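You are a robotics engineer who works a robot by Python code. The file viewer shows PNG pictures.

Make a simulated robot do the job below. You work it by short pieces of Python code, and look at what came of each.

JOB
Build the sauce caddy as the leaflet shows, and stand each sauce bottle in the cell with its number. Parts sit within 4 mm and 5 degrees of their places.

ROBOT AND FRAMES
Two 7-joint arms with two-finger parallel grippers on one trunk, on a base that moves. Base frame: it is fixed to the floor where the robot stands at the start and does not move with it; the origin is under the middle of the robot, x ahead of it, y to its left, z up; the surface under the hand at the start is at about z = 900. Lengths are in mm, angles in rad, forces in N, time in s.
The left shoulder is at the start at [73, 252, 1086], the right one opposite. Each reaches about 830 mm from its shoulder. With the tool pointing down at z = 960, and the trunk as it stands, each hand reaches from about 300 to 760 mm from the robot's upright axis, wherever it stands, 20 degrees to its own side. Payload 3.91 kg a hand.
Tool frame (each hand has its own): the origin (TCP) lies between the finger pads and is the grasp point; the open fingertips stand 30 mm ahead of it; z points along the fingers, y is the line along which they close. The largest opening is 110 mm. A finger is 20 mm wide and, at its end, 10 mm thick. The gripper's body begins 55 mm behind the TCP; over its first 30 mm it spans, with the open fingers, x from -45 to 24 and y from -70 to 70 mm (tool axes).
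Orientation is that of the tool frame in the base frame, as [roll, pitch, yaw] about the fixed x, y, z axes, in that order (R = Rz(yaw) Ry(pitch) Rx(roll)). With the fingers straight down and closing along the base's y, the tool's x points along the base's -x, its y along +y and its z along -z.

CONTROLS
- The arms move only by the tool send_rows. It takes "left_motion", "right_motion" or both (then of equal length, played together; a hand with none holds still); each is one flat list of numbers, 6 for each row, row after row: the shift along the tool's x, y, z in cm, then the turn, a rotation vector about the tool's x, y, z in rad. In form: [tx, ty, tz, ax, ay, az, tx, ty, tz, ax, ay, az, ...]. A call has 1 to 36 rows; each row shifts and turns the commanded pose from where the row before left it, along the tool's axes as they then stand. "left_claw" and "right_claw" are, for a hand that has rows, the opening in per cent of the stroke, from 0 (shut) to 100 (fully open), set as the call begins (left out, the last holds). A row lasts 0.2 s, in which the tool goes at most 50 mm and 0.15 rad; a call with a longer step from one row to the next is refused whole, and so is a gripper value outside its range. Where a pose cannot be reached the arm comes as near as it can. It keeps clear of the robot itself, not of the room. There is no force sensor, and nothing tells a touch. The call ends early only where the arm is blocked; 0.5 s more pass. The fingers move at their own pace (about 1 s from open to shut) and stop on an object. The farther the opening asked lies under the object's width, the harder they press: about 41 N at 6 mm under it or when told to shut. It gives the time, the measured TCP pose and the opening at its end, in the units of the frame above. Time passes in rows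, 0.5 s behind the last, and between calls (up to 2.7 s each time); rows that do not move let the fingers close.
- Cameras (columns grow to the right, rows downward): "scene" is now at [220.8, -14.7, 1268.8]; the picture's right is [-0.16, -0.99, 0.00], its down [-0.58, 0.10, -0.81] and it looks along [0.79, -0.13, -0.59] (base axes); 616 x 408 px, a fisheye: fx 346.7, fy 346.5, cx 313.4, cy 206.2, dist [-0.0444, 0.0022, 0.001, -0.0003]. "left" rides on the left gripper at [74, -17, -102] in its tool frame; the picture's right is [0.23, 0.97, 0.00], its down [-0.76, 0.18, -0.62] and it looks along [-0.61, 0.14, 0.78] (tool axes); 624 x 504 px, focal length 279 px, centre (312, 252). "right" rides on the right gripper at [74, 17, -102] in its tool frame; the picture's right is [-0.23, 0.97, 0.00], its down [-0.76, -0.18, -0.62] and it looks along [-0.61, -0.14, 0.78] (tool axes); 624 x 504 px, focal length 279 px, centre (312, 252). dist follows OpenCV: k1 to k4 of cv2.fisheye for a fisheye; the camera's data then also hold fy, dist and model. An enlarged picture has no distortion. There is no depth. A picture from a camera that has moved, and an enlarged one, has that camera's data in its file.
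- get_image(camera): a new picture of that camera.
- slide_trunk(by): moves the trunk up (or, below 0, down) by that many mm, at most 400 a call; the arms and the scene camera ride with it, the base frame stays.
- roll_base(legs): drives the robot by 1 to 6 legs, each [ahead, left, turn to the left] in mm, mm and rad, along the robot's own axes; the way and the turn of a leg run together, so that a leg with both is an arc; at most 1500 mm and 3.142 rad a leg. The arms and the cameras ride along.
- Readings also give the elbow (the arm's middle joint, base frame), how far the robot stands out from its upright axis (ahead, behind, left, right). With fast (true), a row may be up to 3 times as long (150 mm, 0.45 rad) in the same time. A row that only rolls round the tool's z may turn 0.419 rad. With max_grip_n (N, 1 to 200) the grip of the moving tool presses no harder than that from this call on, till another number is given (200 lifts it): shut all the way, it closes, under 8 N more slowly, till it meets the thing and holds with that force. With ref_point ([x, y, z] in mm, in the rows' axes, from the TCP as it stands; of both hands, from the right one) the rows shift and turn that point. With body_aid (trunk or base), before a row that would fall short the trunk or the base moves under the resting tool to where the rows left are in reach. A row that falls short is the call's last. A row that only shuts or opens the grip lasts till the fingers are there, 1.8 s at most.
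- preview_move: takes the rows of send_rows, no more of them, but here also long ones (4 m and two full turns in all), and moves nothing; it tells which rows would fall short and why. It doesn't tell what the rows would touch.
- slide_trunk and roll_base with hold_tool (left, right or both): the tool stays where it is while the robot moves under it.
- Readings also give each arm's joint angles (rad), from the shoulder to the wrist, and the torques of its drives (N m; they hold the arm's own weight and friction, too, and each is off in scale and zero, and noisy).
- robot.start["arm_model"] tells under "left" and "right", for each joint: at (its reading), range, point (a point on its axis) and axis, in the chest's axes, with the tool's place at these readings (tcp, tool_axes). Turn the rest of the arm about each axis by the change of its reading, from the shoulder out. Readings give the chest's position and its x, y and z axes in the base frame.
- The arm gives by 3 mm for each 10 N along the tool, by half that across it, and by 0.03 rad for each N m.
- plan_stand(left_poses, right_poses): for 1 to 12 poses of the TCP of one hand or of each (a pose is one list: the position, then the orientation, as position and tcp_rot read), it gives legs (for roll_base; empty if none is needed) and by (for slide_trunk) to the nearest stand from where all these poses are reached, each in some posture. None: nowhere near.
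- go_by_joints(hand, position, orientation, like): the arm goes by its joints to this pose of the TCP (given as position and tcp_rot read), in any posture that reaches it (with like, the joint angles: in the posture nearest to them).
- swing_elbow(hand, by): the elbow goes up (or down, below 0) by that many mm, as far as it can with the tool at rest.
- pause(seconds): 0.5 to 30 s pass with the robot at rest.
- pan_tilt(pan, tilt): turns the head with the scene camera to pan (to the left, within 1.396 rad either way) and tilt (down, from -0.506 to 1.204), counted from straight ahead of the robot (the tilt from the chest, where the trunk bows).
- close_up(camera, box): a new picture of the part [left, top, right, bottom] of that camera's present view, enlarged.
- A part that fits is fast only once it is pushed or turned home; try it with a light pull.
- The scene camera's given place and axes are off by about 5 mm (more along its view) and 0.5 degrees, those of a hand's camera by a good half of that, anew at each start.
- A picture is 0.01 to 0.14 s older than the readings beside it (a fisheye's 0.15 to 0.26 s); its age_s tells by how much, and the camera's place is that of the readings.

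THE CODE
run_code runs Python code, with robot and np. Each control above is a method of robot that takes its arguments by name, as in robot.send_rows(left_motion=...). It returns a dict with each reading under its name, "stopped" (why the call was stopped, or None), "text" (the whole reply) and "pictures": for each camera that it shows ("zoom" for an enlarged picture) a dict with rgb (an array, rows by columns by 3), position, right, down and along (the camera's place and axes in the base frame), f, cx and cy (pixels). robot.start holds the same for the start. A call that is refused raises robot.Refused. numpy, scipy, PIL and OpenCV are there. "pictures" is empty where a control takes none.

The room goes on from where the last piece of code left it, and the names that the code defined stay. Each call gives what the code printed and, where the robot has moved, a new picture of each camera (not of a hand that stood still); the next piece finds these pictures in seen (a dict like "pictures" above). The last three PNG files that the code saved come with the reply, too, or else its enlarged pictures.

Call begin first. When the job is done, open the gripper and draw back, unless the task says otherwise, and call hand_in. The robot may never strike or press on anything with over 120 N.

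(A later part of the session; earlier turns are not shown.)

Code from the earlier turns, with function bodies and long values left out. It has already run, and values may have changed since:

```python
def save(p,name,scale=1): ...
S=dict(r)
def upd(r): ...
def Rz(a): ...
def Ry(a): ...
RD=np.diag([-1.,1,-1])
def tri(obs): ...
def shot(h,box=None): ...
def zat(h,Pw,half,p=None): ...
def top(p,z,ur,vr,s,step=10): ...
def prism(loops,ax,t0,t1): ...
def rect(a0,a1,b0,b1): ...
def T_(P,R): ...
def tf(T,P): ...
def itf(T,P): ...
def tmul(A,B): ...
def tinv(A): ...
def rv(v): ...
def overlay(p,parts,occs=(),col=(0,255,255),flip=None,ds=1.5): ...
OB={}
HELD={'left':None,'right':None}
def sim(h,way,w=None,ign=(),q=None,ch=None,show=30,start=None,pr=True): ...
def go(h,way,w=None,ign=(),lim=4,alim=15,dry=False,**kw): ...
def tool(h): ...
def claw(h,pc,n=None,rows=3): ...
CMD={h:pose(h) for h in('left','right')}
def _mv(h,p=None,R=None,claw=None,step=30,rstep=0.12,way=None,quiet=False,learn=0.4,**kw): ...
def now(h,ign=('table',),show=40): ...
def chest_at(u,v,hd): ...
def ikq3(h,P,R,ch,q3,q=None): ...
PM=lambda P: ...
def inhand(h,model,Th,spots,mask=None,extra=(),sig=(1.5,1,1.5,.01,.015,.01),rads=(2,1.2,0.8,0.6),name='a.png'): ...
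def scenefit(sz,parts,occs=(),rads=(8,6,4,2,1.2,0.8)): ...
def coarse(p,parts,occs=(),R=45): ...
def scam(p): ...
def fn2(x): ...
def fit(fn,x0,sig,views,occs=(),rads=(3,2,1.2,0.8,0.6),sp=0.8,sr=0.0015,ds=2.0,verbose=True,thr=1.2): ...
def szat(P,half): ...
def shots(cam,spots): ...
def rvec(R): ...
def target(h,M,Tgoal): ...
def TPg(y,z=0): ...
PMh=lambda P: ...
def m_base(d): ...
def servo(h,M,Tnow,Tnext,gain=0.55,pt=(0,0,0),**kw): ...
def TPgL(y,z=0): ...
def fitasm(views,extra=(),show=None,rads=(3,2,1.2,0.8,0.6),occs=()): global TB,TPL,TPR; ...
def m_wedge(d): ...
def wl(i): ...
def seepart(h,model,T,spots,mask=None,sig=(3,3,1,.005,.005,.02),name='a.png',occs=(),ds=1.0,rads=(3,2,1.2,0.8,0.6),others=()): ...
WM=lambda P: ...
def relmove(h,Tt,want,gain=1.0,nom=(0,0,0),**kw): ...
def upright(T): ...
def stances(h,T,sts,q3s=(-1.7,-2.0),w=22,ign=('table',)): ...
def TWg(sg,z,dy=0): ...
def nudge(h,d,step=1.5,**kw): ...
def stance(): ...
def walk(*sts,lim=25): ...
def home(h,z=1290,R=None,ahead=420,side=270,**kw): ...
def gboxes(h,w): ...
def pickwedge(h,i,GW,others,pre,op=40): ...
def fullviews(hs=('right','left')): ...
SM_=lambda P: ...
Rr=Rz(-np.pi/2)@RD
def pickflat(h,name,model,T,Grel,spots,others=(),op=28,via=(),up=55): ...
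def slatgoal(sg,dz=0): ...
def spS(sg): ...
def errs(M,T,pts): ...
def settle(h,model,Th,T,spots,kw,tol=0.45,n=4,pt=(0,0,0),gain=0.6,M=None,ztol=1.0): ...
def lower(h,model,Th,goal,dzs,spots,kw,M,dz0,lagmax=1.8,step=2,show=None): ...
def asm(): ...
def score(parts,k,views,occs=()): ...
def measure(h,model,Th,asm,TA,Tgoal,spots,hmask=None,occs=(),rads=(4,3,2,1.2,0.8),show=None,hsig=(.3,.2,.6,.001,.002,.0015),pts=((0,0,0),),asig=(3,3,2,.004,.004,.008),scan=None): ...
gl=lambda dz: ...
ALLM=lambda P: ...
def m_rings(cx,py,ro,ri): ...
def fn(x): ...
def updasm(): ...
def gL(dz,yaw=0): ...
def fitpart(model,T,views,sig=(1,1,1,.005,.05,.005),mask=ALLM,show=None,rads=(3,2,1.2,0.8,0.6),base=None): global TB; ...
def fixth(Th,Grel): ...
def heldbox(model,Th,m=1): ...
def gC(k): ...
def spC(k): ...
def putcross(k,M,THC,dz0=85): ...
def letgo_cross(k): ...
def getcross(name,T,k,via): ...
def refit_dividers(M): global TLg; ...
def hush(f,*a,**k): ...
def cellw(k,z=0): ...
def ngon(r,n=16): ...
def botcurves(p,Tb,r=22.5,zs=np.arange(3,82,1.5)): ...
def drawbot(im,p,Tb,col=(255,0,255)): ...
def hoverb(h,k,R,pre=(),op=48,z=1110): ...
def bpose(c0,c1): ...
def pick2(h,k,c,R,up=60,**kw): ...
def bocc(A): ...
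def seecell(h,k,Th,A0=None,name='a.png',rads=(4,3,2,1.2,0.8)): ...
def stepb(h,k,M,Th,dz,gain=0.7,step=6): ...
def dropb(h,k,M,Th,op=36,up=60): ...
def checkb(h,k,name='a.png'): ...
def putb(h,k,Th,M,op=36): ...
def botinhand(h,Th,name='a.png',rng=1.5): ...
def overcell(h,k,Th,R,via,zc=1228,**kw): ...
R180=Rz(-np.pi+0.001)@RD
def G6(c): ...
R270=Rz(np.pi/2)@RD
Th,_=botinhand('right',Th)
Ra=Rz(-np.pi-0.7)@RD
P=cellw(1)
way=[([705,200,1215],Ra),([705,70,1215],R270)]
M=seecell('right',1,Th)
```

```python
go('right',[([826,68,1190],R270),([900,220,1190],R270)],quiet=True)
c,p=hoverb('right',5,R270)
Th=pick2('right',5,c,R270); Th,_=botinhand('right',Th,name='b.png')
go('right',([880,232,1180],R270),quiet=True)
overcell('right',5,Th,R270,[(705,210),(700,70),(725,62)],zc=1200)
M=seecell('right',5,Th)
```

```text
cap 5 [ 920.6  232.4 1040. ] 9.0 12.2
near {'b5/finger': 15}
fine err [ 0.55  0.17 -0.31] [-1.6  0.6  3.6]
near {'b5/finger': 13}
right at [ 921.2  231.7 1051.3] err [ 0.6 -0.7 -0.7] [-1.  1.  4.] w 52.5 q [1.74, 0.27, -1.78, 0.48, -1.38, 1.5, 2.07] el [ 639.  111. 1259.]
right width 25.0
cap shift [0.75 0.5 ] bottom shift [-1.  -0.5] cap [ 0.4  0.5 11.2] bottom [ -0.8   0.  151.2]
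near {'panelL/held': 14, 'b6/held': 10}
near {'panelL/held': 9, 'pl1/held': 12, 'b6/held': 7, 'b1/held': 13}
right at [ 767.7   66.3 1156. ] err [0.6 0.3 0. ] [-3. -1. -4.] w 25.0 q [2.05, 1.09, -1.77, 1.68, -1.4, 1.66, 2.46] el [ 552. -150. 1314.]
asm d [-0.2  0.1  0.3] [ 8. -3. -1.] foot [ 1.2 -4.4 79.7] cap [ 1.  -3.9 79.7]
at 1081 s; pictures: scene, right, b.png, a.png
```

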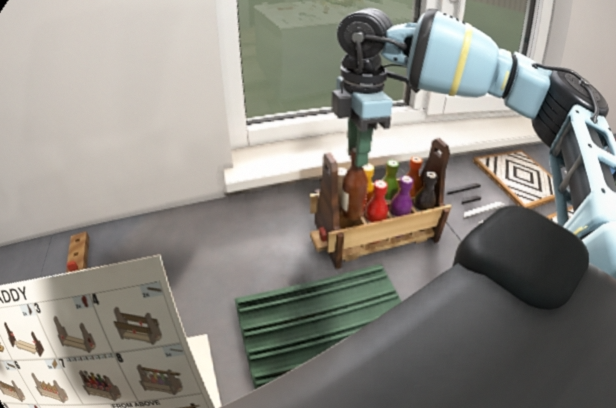

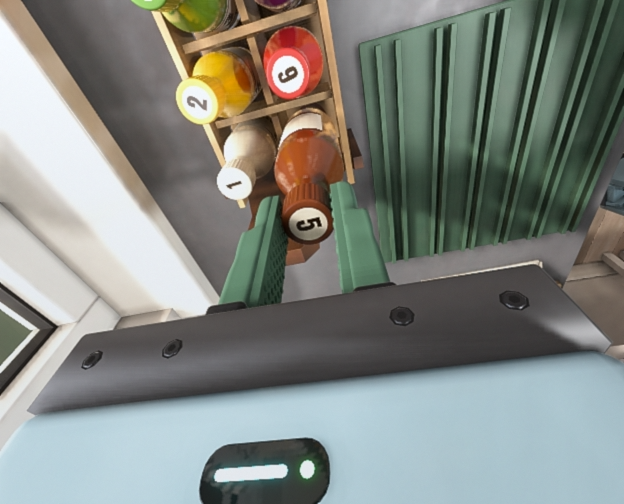

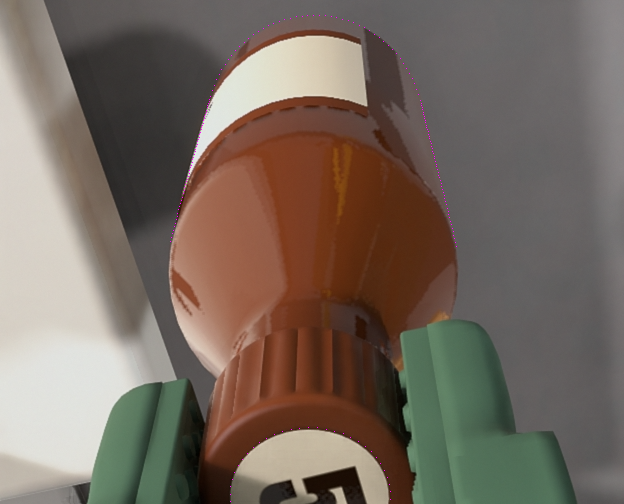

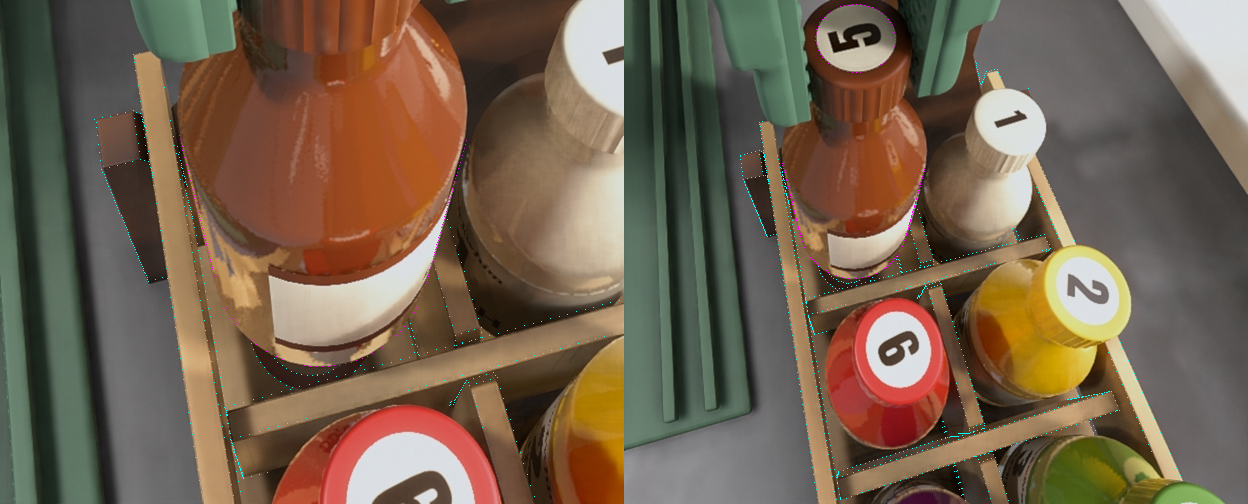

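```python
putb('right',5,Th,M)
```

```text
asm d [-0.8  0.   1. ] [ 5. -4. -1.] foot [ 0.4 -0.7 73.5] cap [ 0.3 -0.9 73.5]
asm d [-0.8 -1.4 -0.4] [ 2. -5. -0.] foot [ 0.3 -0.3 49.1] cap [ 0.6 -0.9 49.1]
cap shift [-0.25 -0.25] bottom shift [0.  0.5] cap [ 0.1  0.2 11.2] bottom [ -1.    0.2 151.2]
asm d [-0.3 -1.   0.2] [ 2. -3. -3.] foot [-0.3 -0.8  7.8] cap [-0.2 -0.5  7.8]
down [ 767.    71.1 1073.9] [ 765.1   71.4 1074.9]
right width 39.9
bottle 5 cap off [-1.  -0.2] 9.0 12.2
at 1090 s; pictures: scene, right, b.png, m.png, a.png
```

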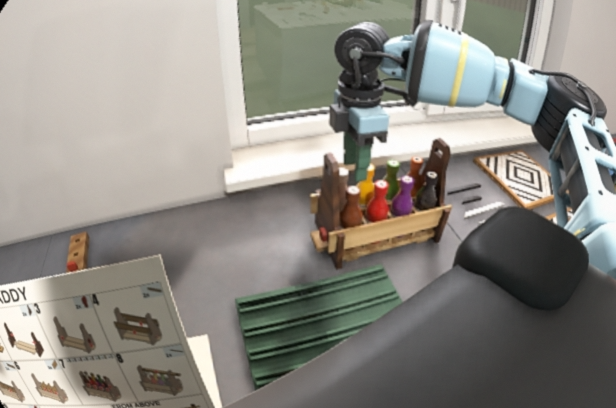

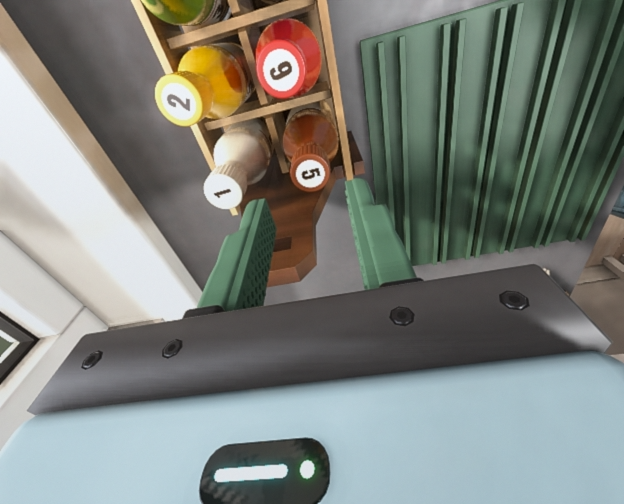

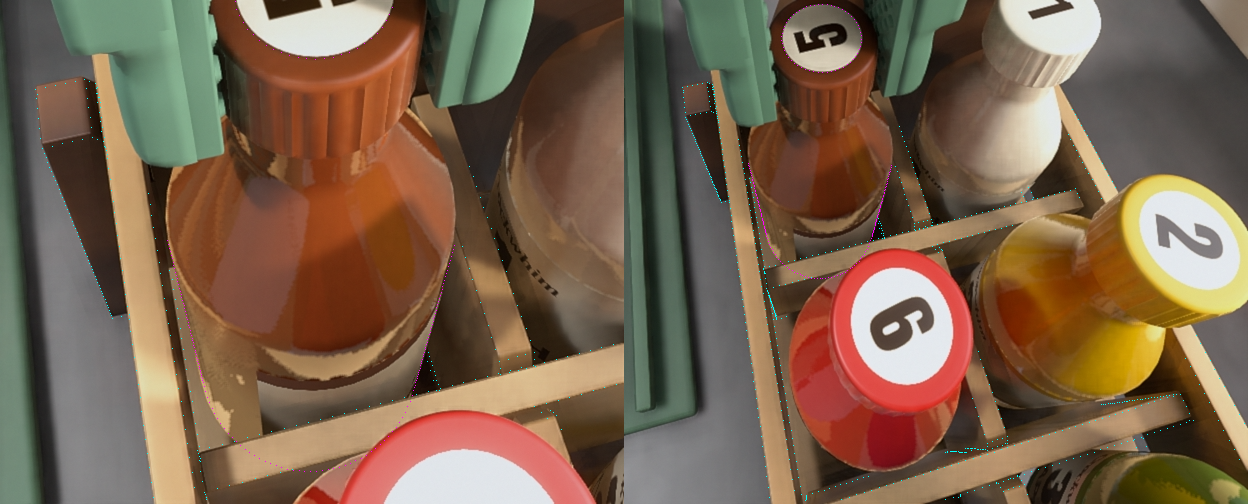

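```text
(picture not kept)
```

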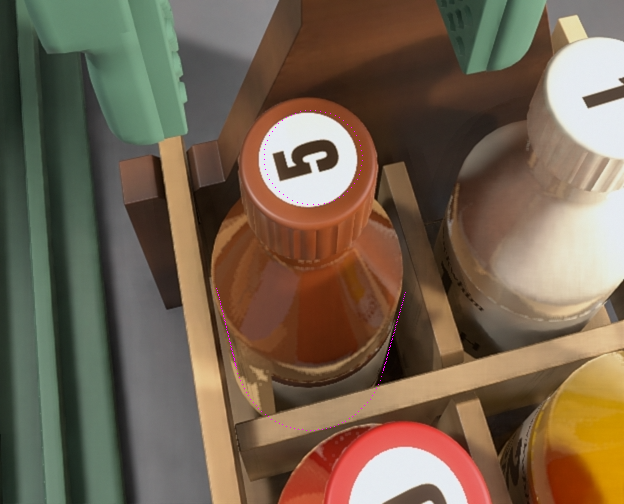

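```python
go('right',[([767,62,1200],R270),([730,60,1210],Rz(-np.pi)@RD),([700,40,1220],Rr)],quiet=True)
walk((130,400,0.0))
upd(robot.pan_tilt(pan=0.5,tilt=0.95))
print(tool('left')[0])
a=szat([480,690,980],60); b=szat([480,560,980],60); save(np.hstack([a['rgb'],b['rgb']]),'a.png')
```

```text
stance [127.92 398.66  -0.01]
[ 398.49  704.46 1320.46]
at 1102 s; pictures: scene, right, left, a.png
```

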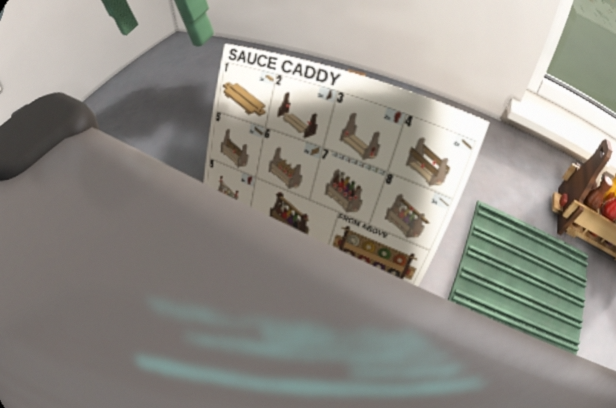

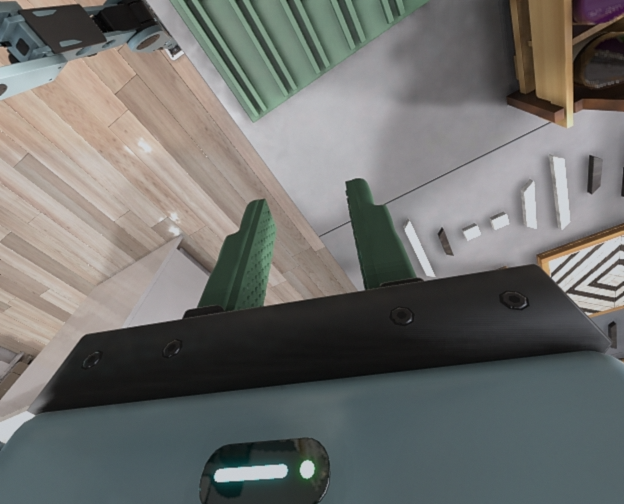

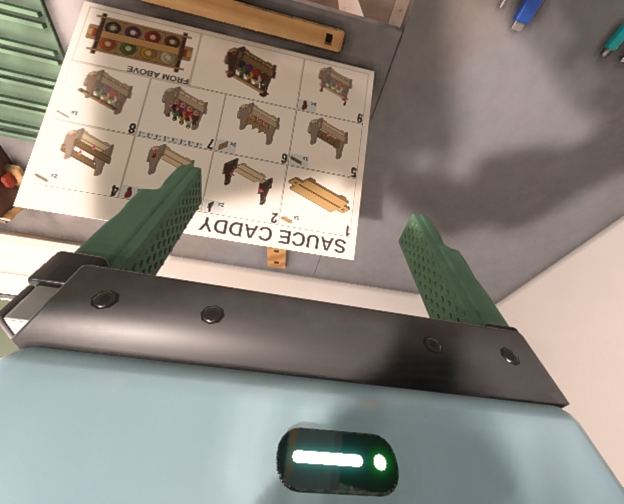

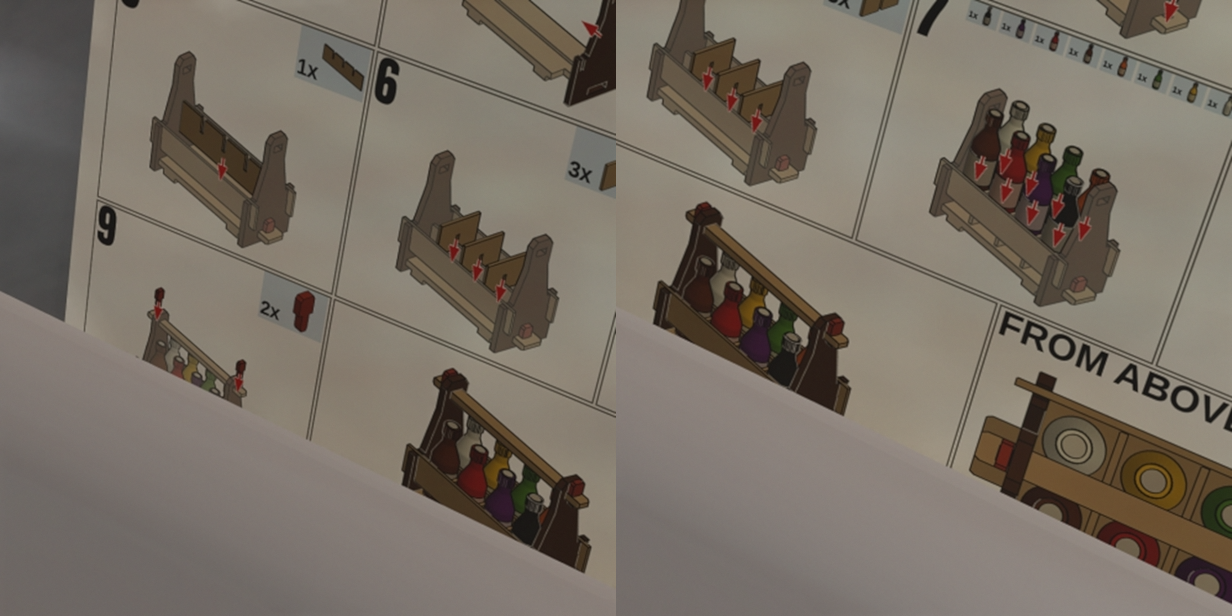

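```python
print(np.round(S['left_joint angles'],2))
for nm,P,R in (('pick -90',[425,750,931],Rr),('pick +90',[425,750,931],R270)):
    print(nm); stances('left',(np.array(P,float),R),[(120,260,0),(120,330,0),(120,400,0),(120,400,-0.3)],q3s=(1.9,-1.9))
for nm,P,R in (('start -90',[797,410,1120],Rr),('end -90',[797,125,1120],Rr),('start +90',[797,410,1120],R270),('end +90',[797,125,1120],R270)):
    print(nm); stances('left',(np.array(P,float),R),[(228,70,0),(228,130,0),(228,130,-0.2)],q3s=(1.9,-1.9))
```

```text
[ 2.5   1.2  -1.51  2.22  2.13 -1.91  1.12]
pick -90
(120, 260, 0) [('leaflet', 63, [-0.0, 1.0, 0.2, 2.0, 1.0, -1.8, -1.4]), ('leaflet', 63, [1.6, 1.6, -1.9, 2.0, 1.4, -1.2, -1.1])]
(120, 330, 0) [('leaflet', 63, [0.1, 0.7, 0.1, 2.1, 0.8, -2.0, -1.3]), ('leaflet', 63, [1.6, 1.5, -1.9, 2.1, 1.3, -1.2, -0.9])]
(120, 400, 0) [('leaflet', 63, [0.2, 0.7, -0.1, 2.2, 0.8, -2.0, -1.0]), ('leaflet', 63, [1.6, 1.3, -1.9, 2.2, 1.3, -1.2, -0.6])]
(120, 400, -0.3) [('leaflet', 63, [-0.5, 2.3, -0.5, 2.4, 0.9, -0.4, 0.1]), ('leaflet', 63, [1.4, 1.8, -1.9, 2.4, 1.1, -1.1, -0.6])]
pick +90
(120, 260, 0) [('leaflet', 63, [-0.1, 1.0, 0.2, 2.0, 1.1, -1.7, 1.8]), ('leaflet', 63, [1.6, 1.6, -1.9, 2.0, 1.4, -1.2, 2.0])]
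(120, 330, 0) [('leaflet', 63, [0.1, 0.7, 0.1, 2.1, 0.8, -2.0, 1.9]), ('leaflet', 63, [1.6, 1.5, -1.9, 2.1, 1.3, -1.2, 2.3])]
(120, 400, 0) [('leaflet', 63, [0.2, 0.7, -0.1, 2.2, 0.8, -2.0, 2.1]), ('leaflet', 63, [1.6, 1.3, -1.9, 2.2, 1.3, -1.2, 2.5])]
(120, 400, -0.3) [('leaflet', 63, [-0.3, 2.1, -0.5, 2.4, 1.1, -0.5, 3.0]), ('leaflet', 63, [1.4, 1.8, -1.9, 2.4, 1.1, -1.1, 2.6])]
start -90
(228, 70, 0) [('leaflet', -14, [1.4, 0.6, -0.8, 1.1, 1.0, -2.0, -1.2]), ('leaflet', 78, [2.0, 0.7, -1.9, 1.1, 1.8, -1.5, -1.1])]
(228, 130, 0) [('leaflet', -18, [1.4, 0.5, -0.8, 1.2, 1.1, -2.0, -1.1]), ('leaflet', 82, [2.0, 0.6, -1.9, 1.2, 1.8, -1.5, -1.0])]
(228, 130, -0.2) [('leaflet', -30, [1.3, 0.8, -0.8, 1.5, 1.2, -2.0, -0.9]), ('leaflet', 77, [2.0, 0.9, -1.9, 1.5, 1.8, -1.5, -0.9])]
end -90
(228, 70, 0) [('leaflet', 32, [1.5, -0.0, -0.8, 0.9, 0.8, -2.0, -0.9]), ('leaflet', 99, [2.0, 0.1, -1.9, 0.9, 2.0, -1.5, -0.8])]
(228, 130, 0) [('leaflet', 61, [1.5, -0.3, -0.4, 0.7, 0.3, -2.0, -1.0]), ('leaflet', 92, [1.9, -0.1, -1.9, 0.7, 2.0, -1.5, -0.8])]
(228, 130, -0.2) [('leaflet', -27, [1.5, 0.2, -0.9, 1.1, 1.0, -2.0, -0.6]), ('leaflet', 83, [2.0, 0.3, -1.9, 1.1, 1.9, -1.5, -0.6])]
start +90
(228, 70, 0) [('leaflet', -14, [1.4, 0.6, -0.8, 1.1, 1.0, -2.0, 1.9]), ('leaflet', 78, [2.0, 0.7, -1.9, 1.1, 1.8, -1.5, 2.0])]
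(228, 130, 0) [('leaflet', -18, [1.4, 0.5, -0.8, 1.2, 1.1, -2.0, 2.1]), ('leaflet', 82, [2.0, 0.6, -1.9, 1.2, 1.8, -1.5, 2.1])]
(228, 130, -0.2) [('leaflet', -30, [1.3, 0.8, -0.8, 1.5, 1.2, -2.0, 2.2]), ('leaflet', 77, [2.0, 0.9, -1.9, 1.5, 1.8, -1.5, 2.3])]
end +90
(228, 70, 0) [('leaflet', 32, [1.5, -0.0, -0.8, 0.9, 0.8, -2.0, 2.3]), ('leaflet', 99, [2.0, 0.1, -1.9, 0.9, 2.0, -1.5, 2.4])]
(228, 130, 0) [('leaflet', 61, [1.5, -0.3, -0.4, 0.7, 0.3, -2.0, 2.1]), ('leaflet', 90, [1.9, -0.1, -1.9, 0.7, 2.0, -1.5, 2.3])]
(228, 130, -0.2) [('leaflet', -27, [1.5, 0.2, -0.9, 1.1, 1.0, -2.0, 2.5]), ('leaflet', 84, [2.0, 0.3, -1.9, 1.1, 1.9, -1.5, 2.6])]
at 1102 s; pictures: none, as the robot has not moved
```

```python
walk((120,320,0.0))
go('left',([420,620,1170],RD@Ry(0.15)))
pA=shot('left'); VA=shots('left',[([425,470,912],45),([425,740,912],45),([425,605,912],190)])
save(np.hstack([q['rgb'][::-1,::-1] for q in VA[:2]]),'a.png'); save(top(pA,912,(380,500),(420,800),3.2,20),'b.png')
```

```text
stance [121.97 320.2   -0.01]
left at [ 418.2  619.5 1170.6] err [-1.8 -0.5  0.6] [ 6.  2. -2.] w 110.0 q [2.21, 1.18, -1.78, 2.22, 2.0, -1.73, 1.06] el [ 269.  868. 1326.]
at 1106 s; pictures: scene, right, left, a.png, b.png
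```

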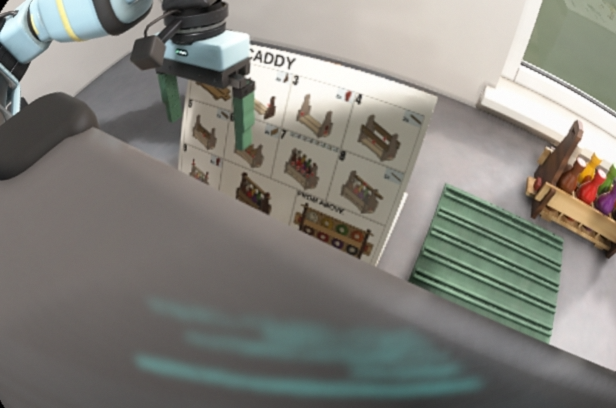

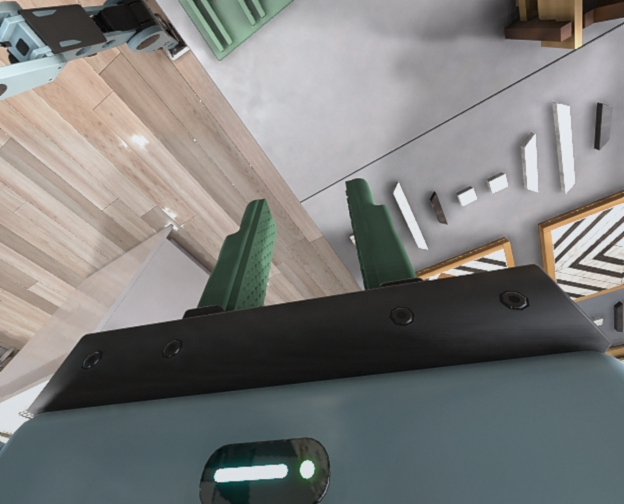

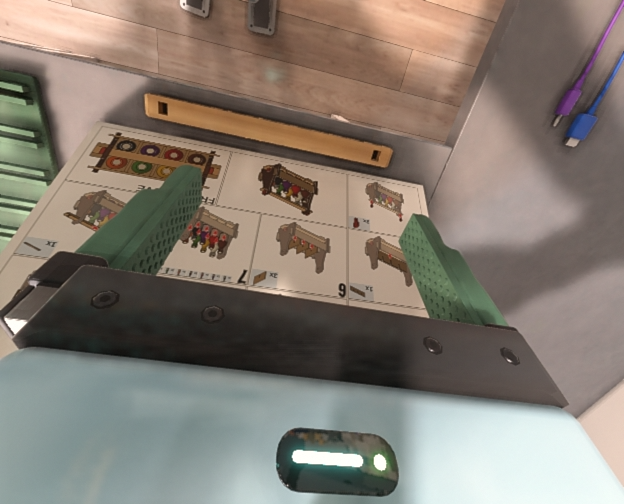

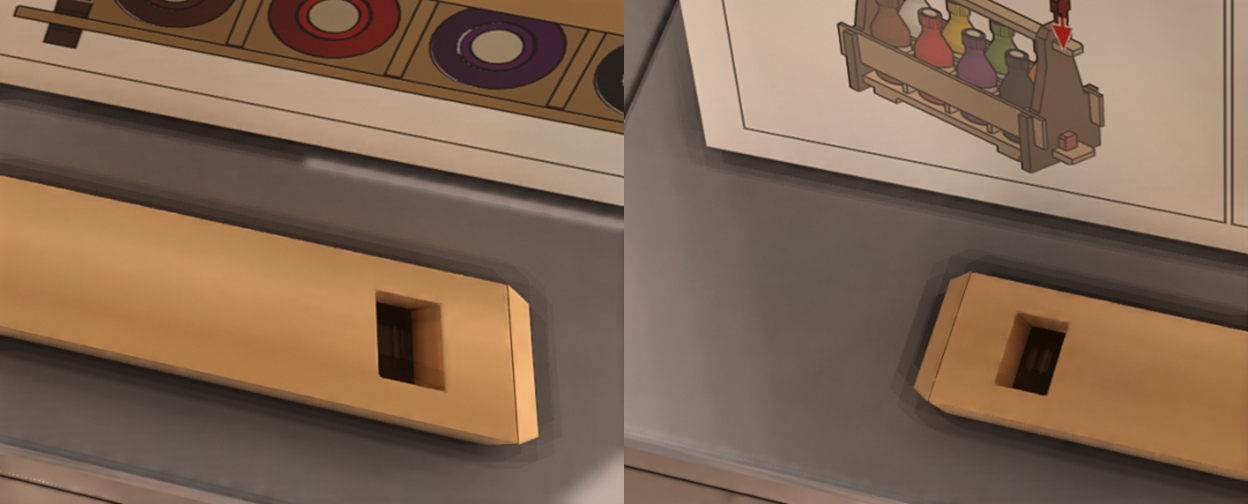

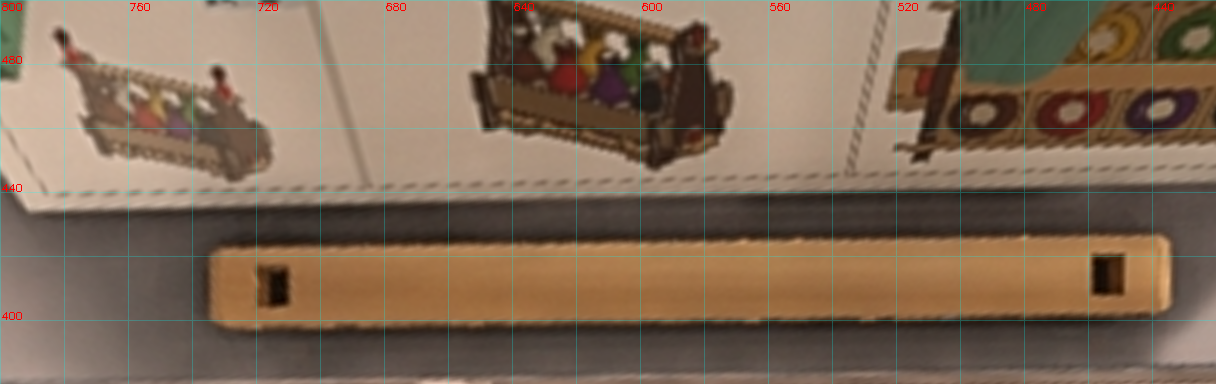

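```python
def barmodel(w=12.,t=6.,L=147.,hy=130.1,hl=5.1,hw=6.6,tip=150.,cw=1.5):
    m=[prism([rect(-w,w,-L,L),rect(-hw,hw,hy-hl,hy+hl),rect(-hw,hw,-hy-hl,-hy+hl)],(0,1,2),-t,t)]
    for s in(1,-1): m.append(prism([rect(-w+cw,w-cw,-t+cw,t-cw)],(0,2,1),*sorted((s*(tip-0.01),s*tip))))
    return m
print(rect(0,1,2,3))
BAR=barmodel(); TH_=T_([412,584,906],Rz(0.014))
go('left',[([400,700,1100],Rz(-0.8)@RD),([395,735,1030],Rr)],claw=30)
VB=shots('left',[([410,722,908],55),([412,600,908],130)])
def fb(x): return [(barmodel(12+x[6],6+x[7],147+x[8],130.1+x[9],5.1+x[10],6.6+x[11],150+x[12],1.5+x[13]),(TH_[0]+x[:3]+[0,0,x[7]],rv(x[3:6])@TH_[1]))]
x,sd,vw=fit(fb,np.zeros(14),[3,3,.3,.001,.001,.01,.5,.5,1,1,.5,.5,1,.5],[VA,VB],ds=1,rads=(3,2,1.2,0.8,0.6))
print(x.round(2),sd.round(2))
save(np.vstack([np.hstack([overlay(q,fb(x),ds=1) for q in vw[0][:2]]),np.hstack([overlay(q,fb(x),ds=1) for q in vw[1][:2]])]),'a.png')
```

```text
[(0, 2), (1, 2), (1, 3), (0, 3)]
left at [ 393.9  734.6 1029.8] err [-1.1 -0.4 -0.2] [-0. -2. -1.] w 32.8 q [1.87, 1.63, -1.86, 2.32, 1.48, -1.48, -0.88] el [ 138.  909. 1248.]
fit inliers ['513/879', '326/363'] med 0.089 cam shifts [0.2 0.3]
[ 0.71  0.85  0.05  0.    0.   -0.   -0.05 -0.05 -0.23  0.48  0.01  0.02  0.86  0.08] [0.6  0.64 0.29 0.   0.   0.   0.03 0.09 0.27 0.24 0.04 0.04 0.28 0.07]
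at 1109 s; pictures: scene, left, a.png
```

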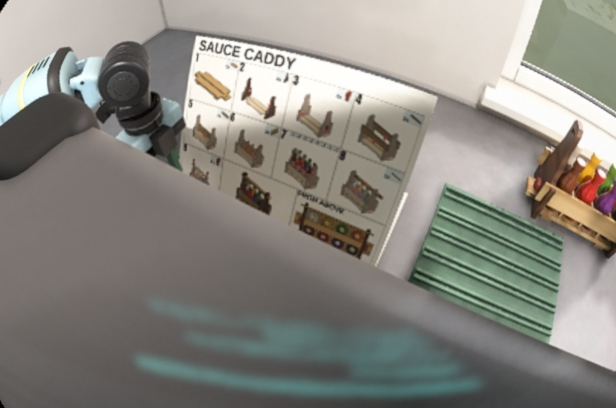

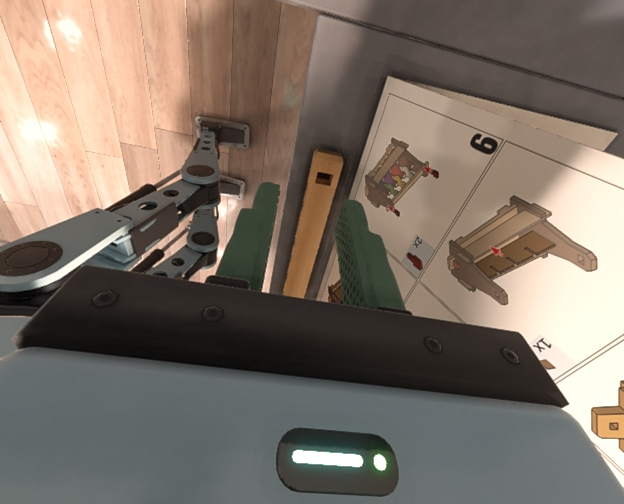

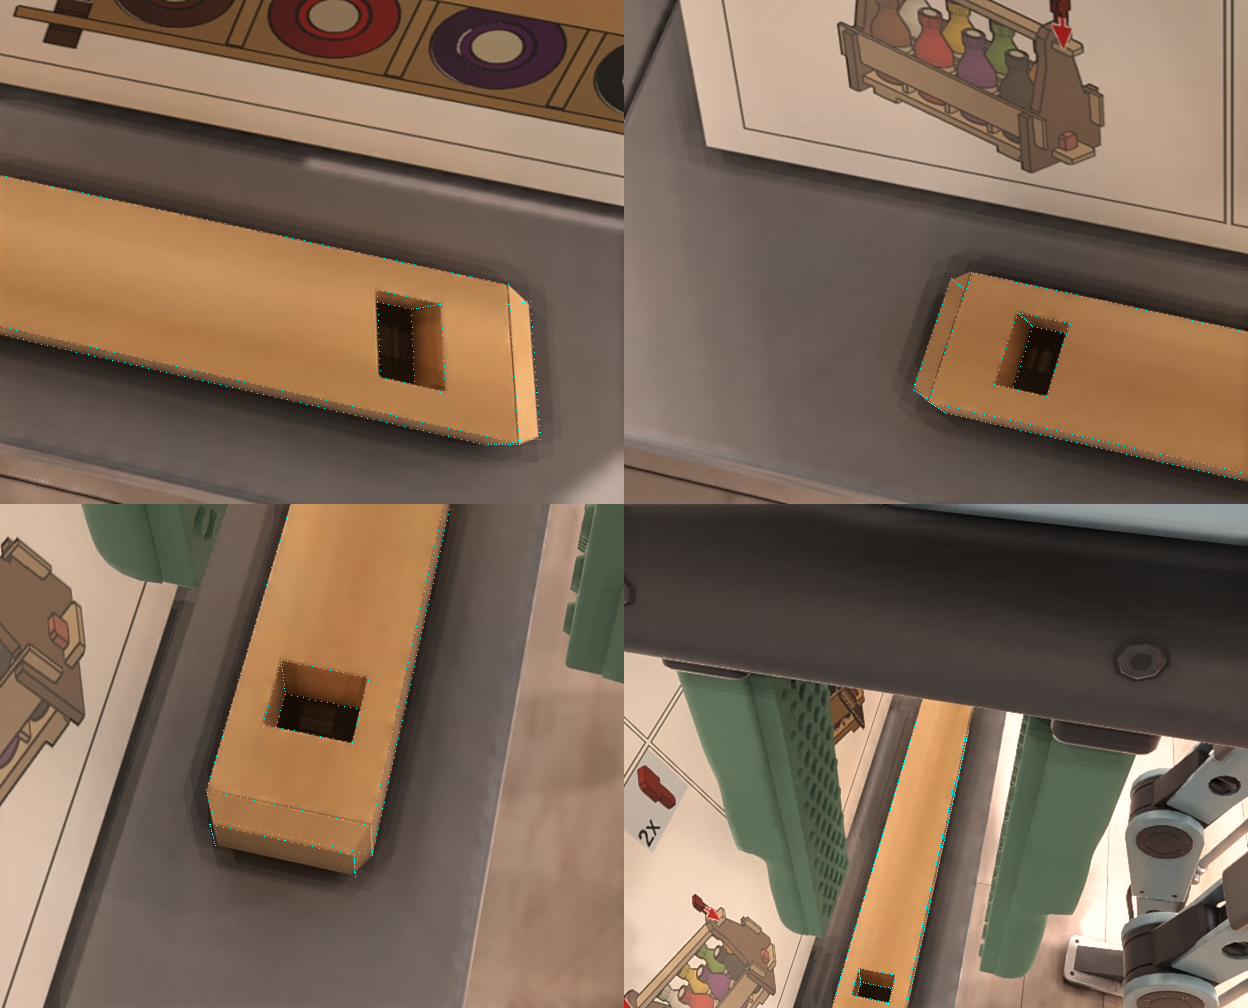

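```python
BAR=barmodel(11.95,5.95,146.8,130.4,5.1,6.6,150.7,1.6); TBAR=fb(x)[0][1]; print(TBAR[0],rvec(TBAR[1]))
pB=shot('left')
for nm,a,b in (('corner',(424,185),(388,77)),('wedge icon',(357,222),(414,254)),('arrow9',(400,215),(430,172))):
    print(nm,tri([(pA,*a),(pB,*b)]))
X=OB['leaflet']; 
for z in (900,950,1000,1050): m=(abs(X[:,2]-z)<8)&(abs(X[:,1]-725)<30); print(z,X[m].mean(0))
```

```text
[412.71 584.85 906.  ] [0.   0.   0.01]
corner (array([434.47, 794.76, 910.  ]), array([0.4, 0.4]))
wedge icon (array([480.81, 700.04, 973.72]), array([0.6, 0.6]))
arrow9 (array([467.32, 755.34, 960.37]), array([1., 1.]))
900 [442.09 725.56 903.54]
950 [469.26 725.56 949.54]
1000 [498.51 725.56 999.08]
1050 [ 529.86  725.56 1052.15]
at 1109 s; pictures: none, as the robot has not moved
```

```python
qB=zat('left',[435,790,910],30); qB2=zat('left',[435,725,910],40)
save(np.hstack([VA[1]['rgb'],qB['rgb']]),'a.png')
save(np.hstack([top(VA[1],910,(392,452),(700,770),8,5)[:480,:560],top(qB2,910,(392,452),(700,770),8,5)[:480,:560]]),'b.png')
```

```text
at 1109 s; pictures: a.png, b.png
```

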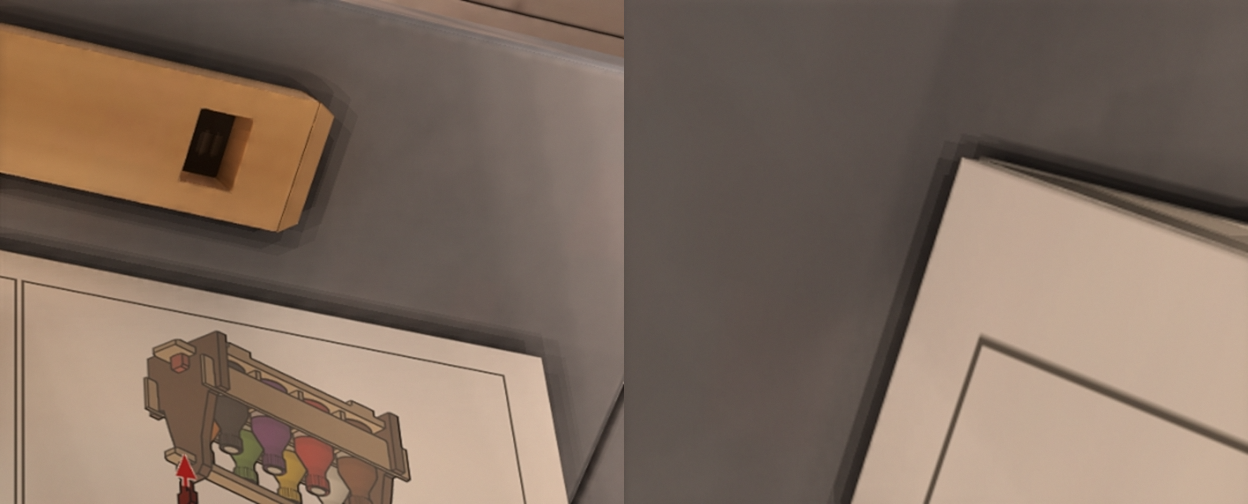

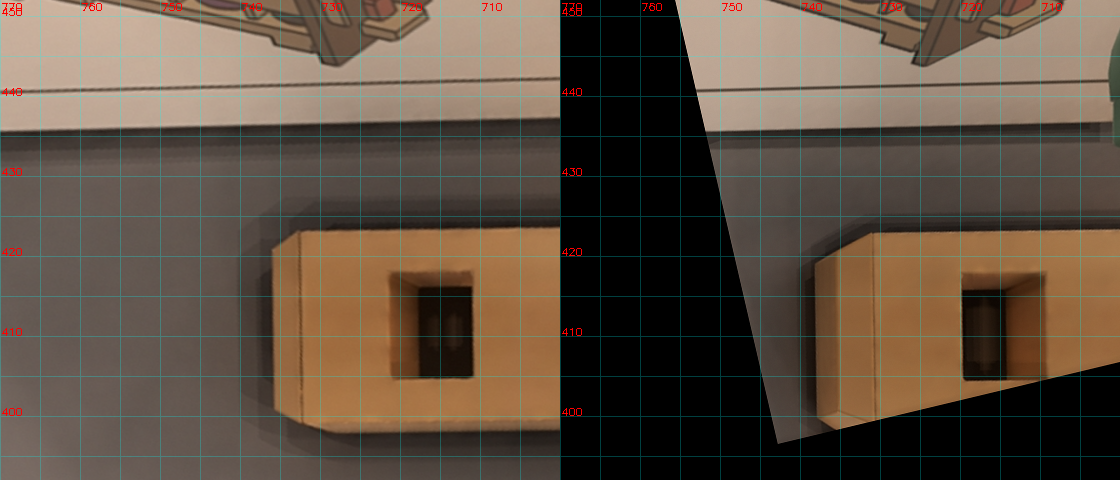

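```python
print(tri([(VA[1],541,357),(qB,961-624,157)]),tri([(VA[1],503,375),(qB,982-624,341)]))
print(np.array(qB2['position']),np.array(VA[1]['position']))
```

```text
(array([435.61, 795.18, 906.37]), array([0.1, 0.1])) (array([439.45, 786.11, 912.44]), array([0.1, 0.1]))
[ 378.2   807.66 1130.83] [ 361.35  603.31 1281.49]
at 1109 s; pictures: none, as the robot has not moved
```

```python
OB['leaflet']=OB['leaflet']+[-4,0,0]
Rg=Ry(-0.06)@Rr; GB=(np.array([-0.3,138.5,-3.0])-30*Rg[:,2],Rg)
BM=lambda P:np.ones(len(P),bool)
sp_=[([0,135,0],50),([0,90,0],110)]
G=tmul(TBAR,GB); sim('left',[(G[0]+[0,0,40],G[1]),G],w=29,ign=('table',))
go('left',(G[0]+[0,0,40],G[1]),claw=26.5,step=15)
Ts,Tt=seepart('left',BAR,TBAR,sp_,sig=(2,2,1,.003,.003,.005),name=None)
G=tmul(upright(Ts),GB); relmove('left',Tt,(G[0]+[0,0,14],G[1]),0.7,(0,0,-26))
Ts,Tt=seepart('left',BAR,Ts,sp_,sig=(2,2,1,.003,.003,.005))
rel=tmul(tinv(upright(Ts)),Tt); print('tip in bar frame',tf(rel,[0,0,30]),rvec(rel[1]@Rg.T),S['left_width'])
```

```text
sim left err 0.0 q [1.7, 1.51, -2.03, 2.24, 1.22, -1.16, -0.75] el [ 178.  905. 1241.] {'leaflet/finger': 4, 'leaflet/body': 10}
left at [409.4 722.5 971.9] err [ 0.6 -0.8 -1. ] [ 0. -1.  3.] w 29.8 q [1.74, 1.55, -1.94, 2.28, 1.3, -1.27, -0.78] el [ 164.  907. 1244.]
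fit inliers ['341/392'] med 0.068 cam shifts [0.]
d [-0.04 -0.14 -0.31] [-0.4 -0.1 -0.8] sd [0.22 0.19 0.44]
corr [-0.51  0.7   0.72]
left at [408.9 722.8 947.5] err [ 0.2 -0.7  0.4] [ 1. -1.  3.] w 29.8 q [1.69, 1.53, -1.97, 2.25, 1.24, -1.2, -0.76] el [ 172.  907. 1243.]
fit inliers ['347/383'] med 0.097 cam shifts [0.]
d [ 0.37 -0.17  0.28] [ 0.2 -0.1 -2.6] sd [0.2  0.21 0.43]
tip in bar frame [ -1.02 138.28  11.57] [ 0. -0.  0.] 29.8
at 1112 s; pictures: scene, left, m.png, a.png
```

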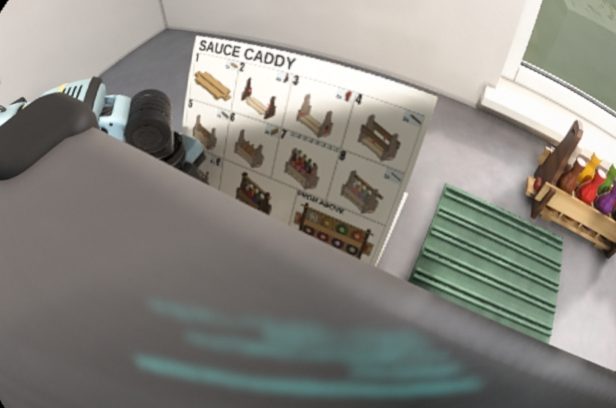

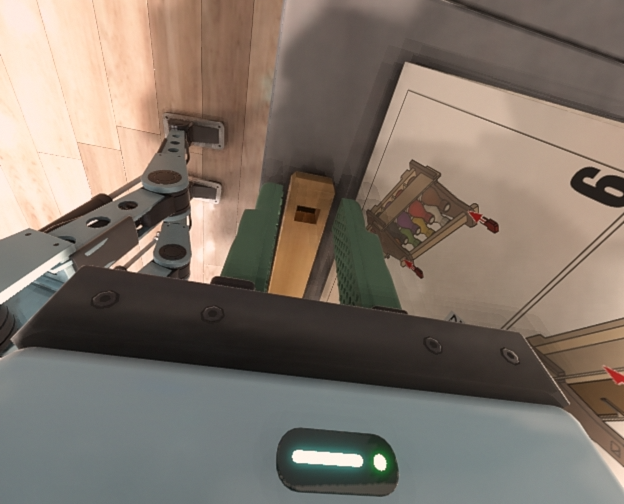

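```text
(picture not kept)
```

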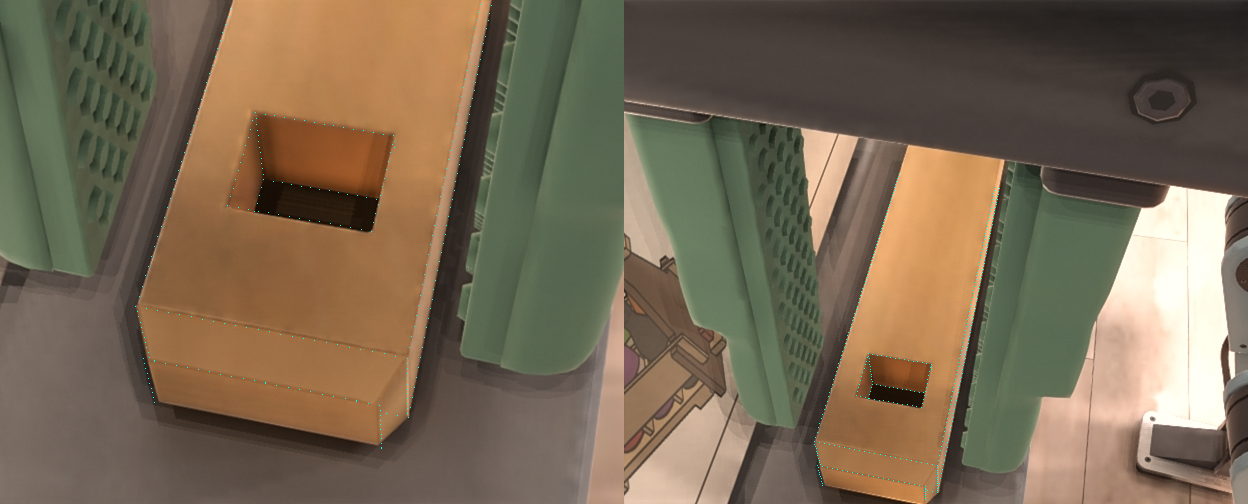

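```python
nudge('left',[0,0.2,-8],step=2.5,quiet=True)
Ts,Tt=seepart('left',BAR,Ts,sp_,sig=(2,2,1,.003,.003,.005),name=None); rel=tmul(tinv(upright(Ts)),Tt); e=tf(rel,[0,0,30]); print(e)
assert e[2]<5.5
nudge('left',[-0.5*(e[0]+0.8),0,-(e[2]+3.0)],step=2,quiet=True)
Ts,Tt=seepart('left',BAR,Ts,sp_,sig=(2,2,1,.003,.003,.005)); rel=tmul(tinv(upright(Ts)),Tt); print(tf(rel,[0,0,30]),Ts[0],tf(Tt,[0,0,30]))
```

```text
fit inliers ['313/369'] med 0.07 cam shifts [0.]
d [0.   1.44 0.17] [-1.  -0.1  0.6] sd [0.23 0.2  0.41]
[ -0.06 138.5    3.71]
fit inliers ['308/358'] med 0.071 cam shifts [0.]
d [-0.24 -0.95  0.05] [-1.   0.  -1.4] sd [0.29 0.2  0.42]
[ -1.4  138.66  -3.99] [412.8  585.03 906.19] [410.16 723.67 902.2 ]
at 1115 s; pictures: scene, left, m.png, a.png
```

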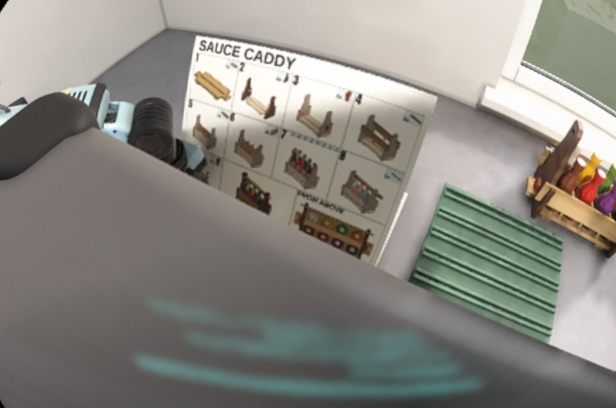

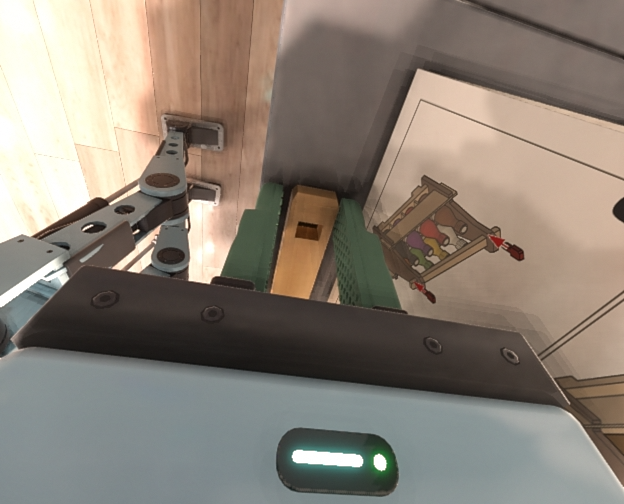

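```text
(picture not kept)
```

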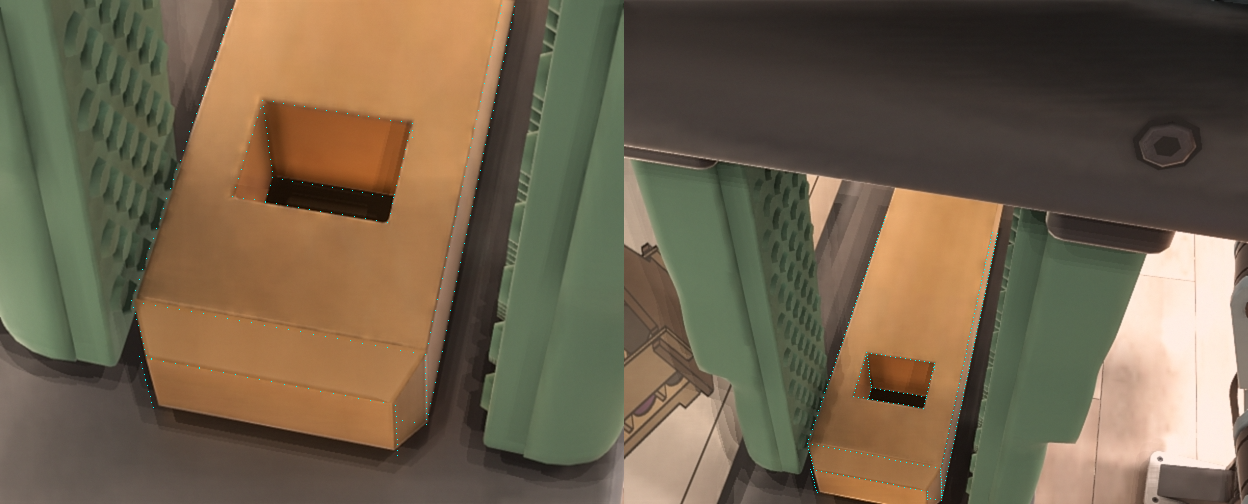

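```python
claw('left',0,41); Th=tmul(tinv(tool('left')),Ts)
nudge('left',[0,0,6],step=1.5,quiet=True)
Th0=(np.array([Th[0][0],0,Th[0][2]]),Rr.T)
print(Th[0],rvec(Rr@Th[1]))
_mv('left',CMD['left'][0]+[-2,0,30],step=5,quiet=True)
Th=inhand('left',BAR,Th0,[([0,135,0],50),([0,90,0],110)],sig=(1,1,2,.02,.02,.01))
print(Th[0],(rvec(Rr@Th[1])*1000).round(1),'grip pt',itf(Th,[0,0,30]),'tip',tf(tmul(tool('left'),Th),[0,-150,0]),tf(tmul(tool('left'),Th),[0,150,0]))
```

```text
left width 23.1
[-139.65    1.33   25.9 ] [-0.    0.06 -0.  ]
fit inliers ['135/148'] med 0.073 cam shifts [0.]
inhand d [-0.2   0.58 -1.08] [ 10.7 -16.7  -3.1] sd [0.44 0.5  0.81] [12.5  8.   3.8]
[-139.86    0.58   24.82] [-16.7  10.7   3.1] grip pt [ -0.1  139.93  -2.85] tip [412.57 434.02 945.7 ] [408.68 733.97 941.34]
at 1119 s; pictures: scene, left, a.png
```

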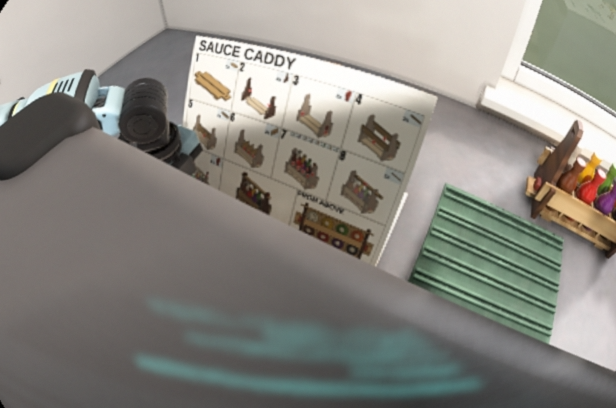

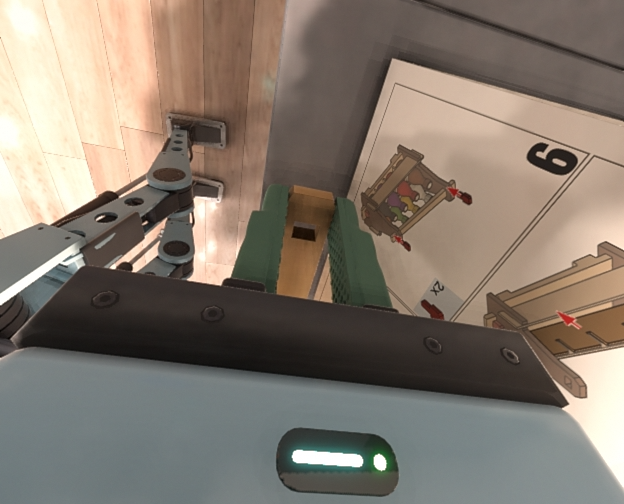

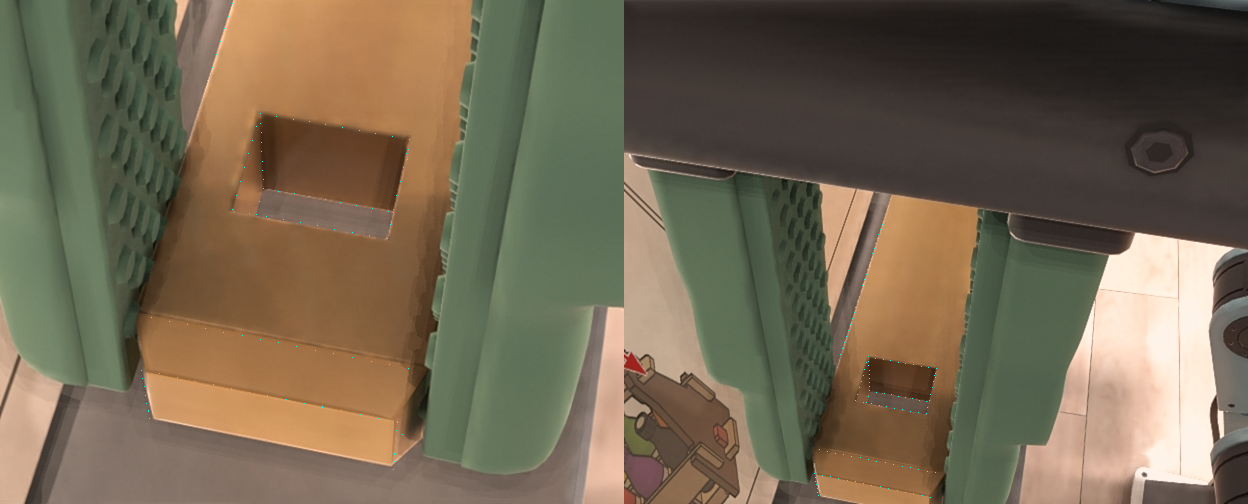

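```python
HELD['left']=([-292,-13,17],[12,13,33])
print(tool('right')[0])
way=[([410,723,1030],Rr),([440,723,1130],Rr),([480,723,1240],Rr)]
sim('left',way)
go('left',way,step=20)
go('right',([520,20,1260],Rz(-0.6)@RD@Ry(-0.2)),quiet=True)
walk((226,120,0.0))
upd(robot.pan_tilt(pan=0.05,tilt=0.55))
print(tool('left')[0],tool('right')[0])
```

```text
[ 491.08  -77.14 1219.29]
sim left err 0.0 q [2.14, 1.27, -1.53, 1.91, 1.85, -1.95, -0.87] el [ 245.  883. 1309.] {}
left at [ 480.2  722.9 1241.3] err [ 0.2 -0.1  1.3] [ 4. -1. -2.] w 23.1 q [2.11, 1.27, -1.5, 1.91, 1.84, -1.96, -0.87] el [ 245.  881. 1307.]
stance [223.69 123.67  -0.01]
[ 581.92  526.91 1239.76] [ 624.7  -178.01 1260.28]
at 1130 s; pictures: scene, right, left
```

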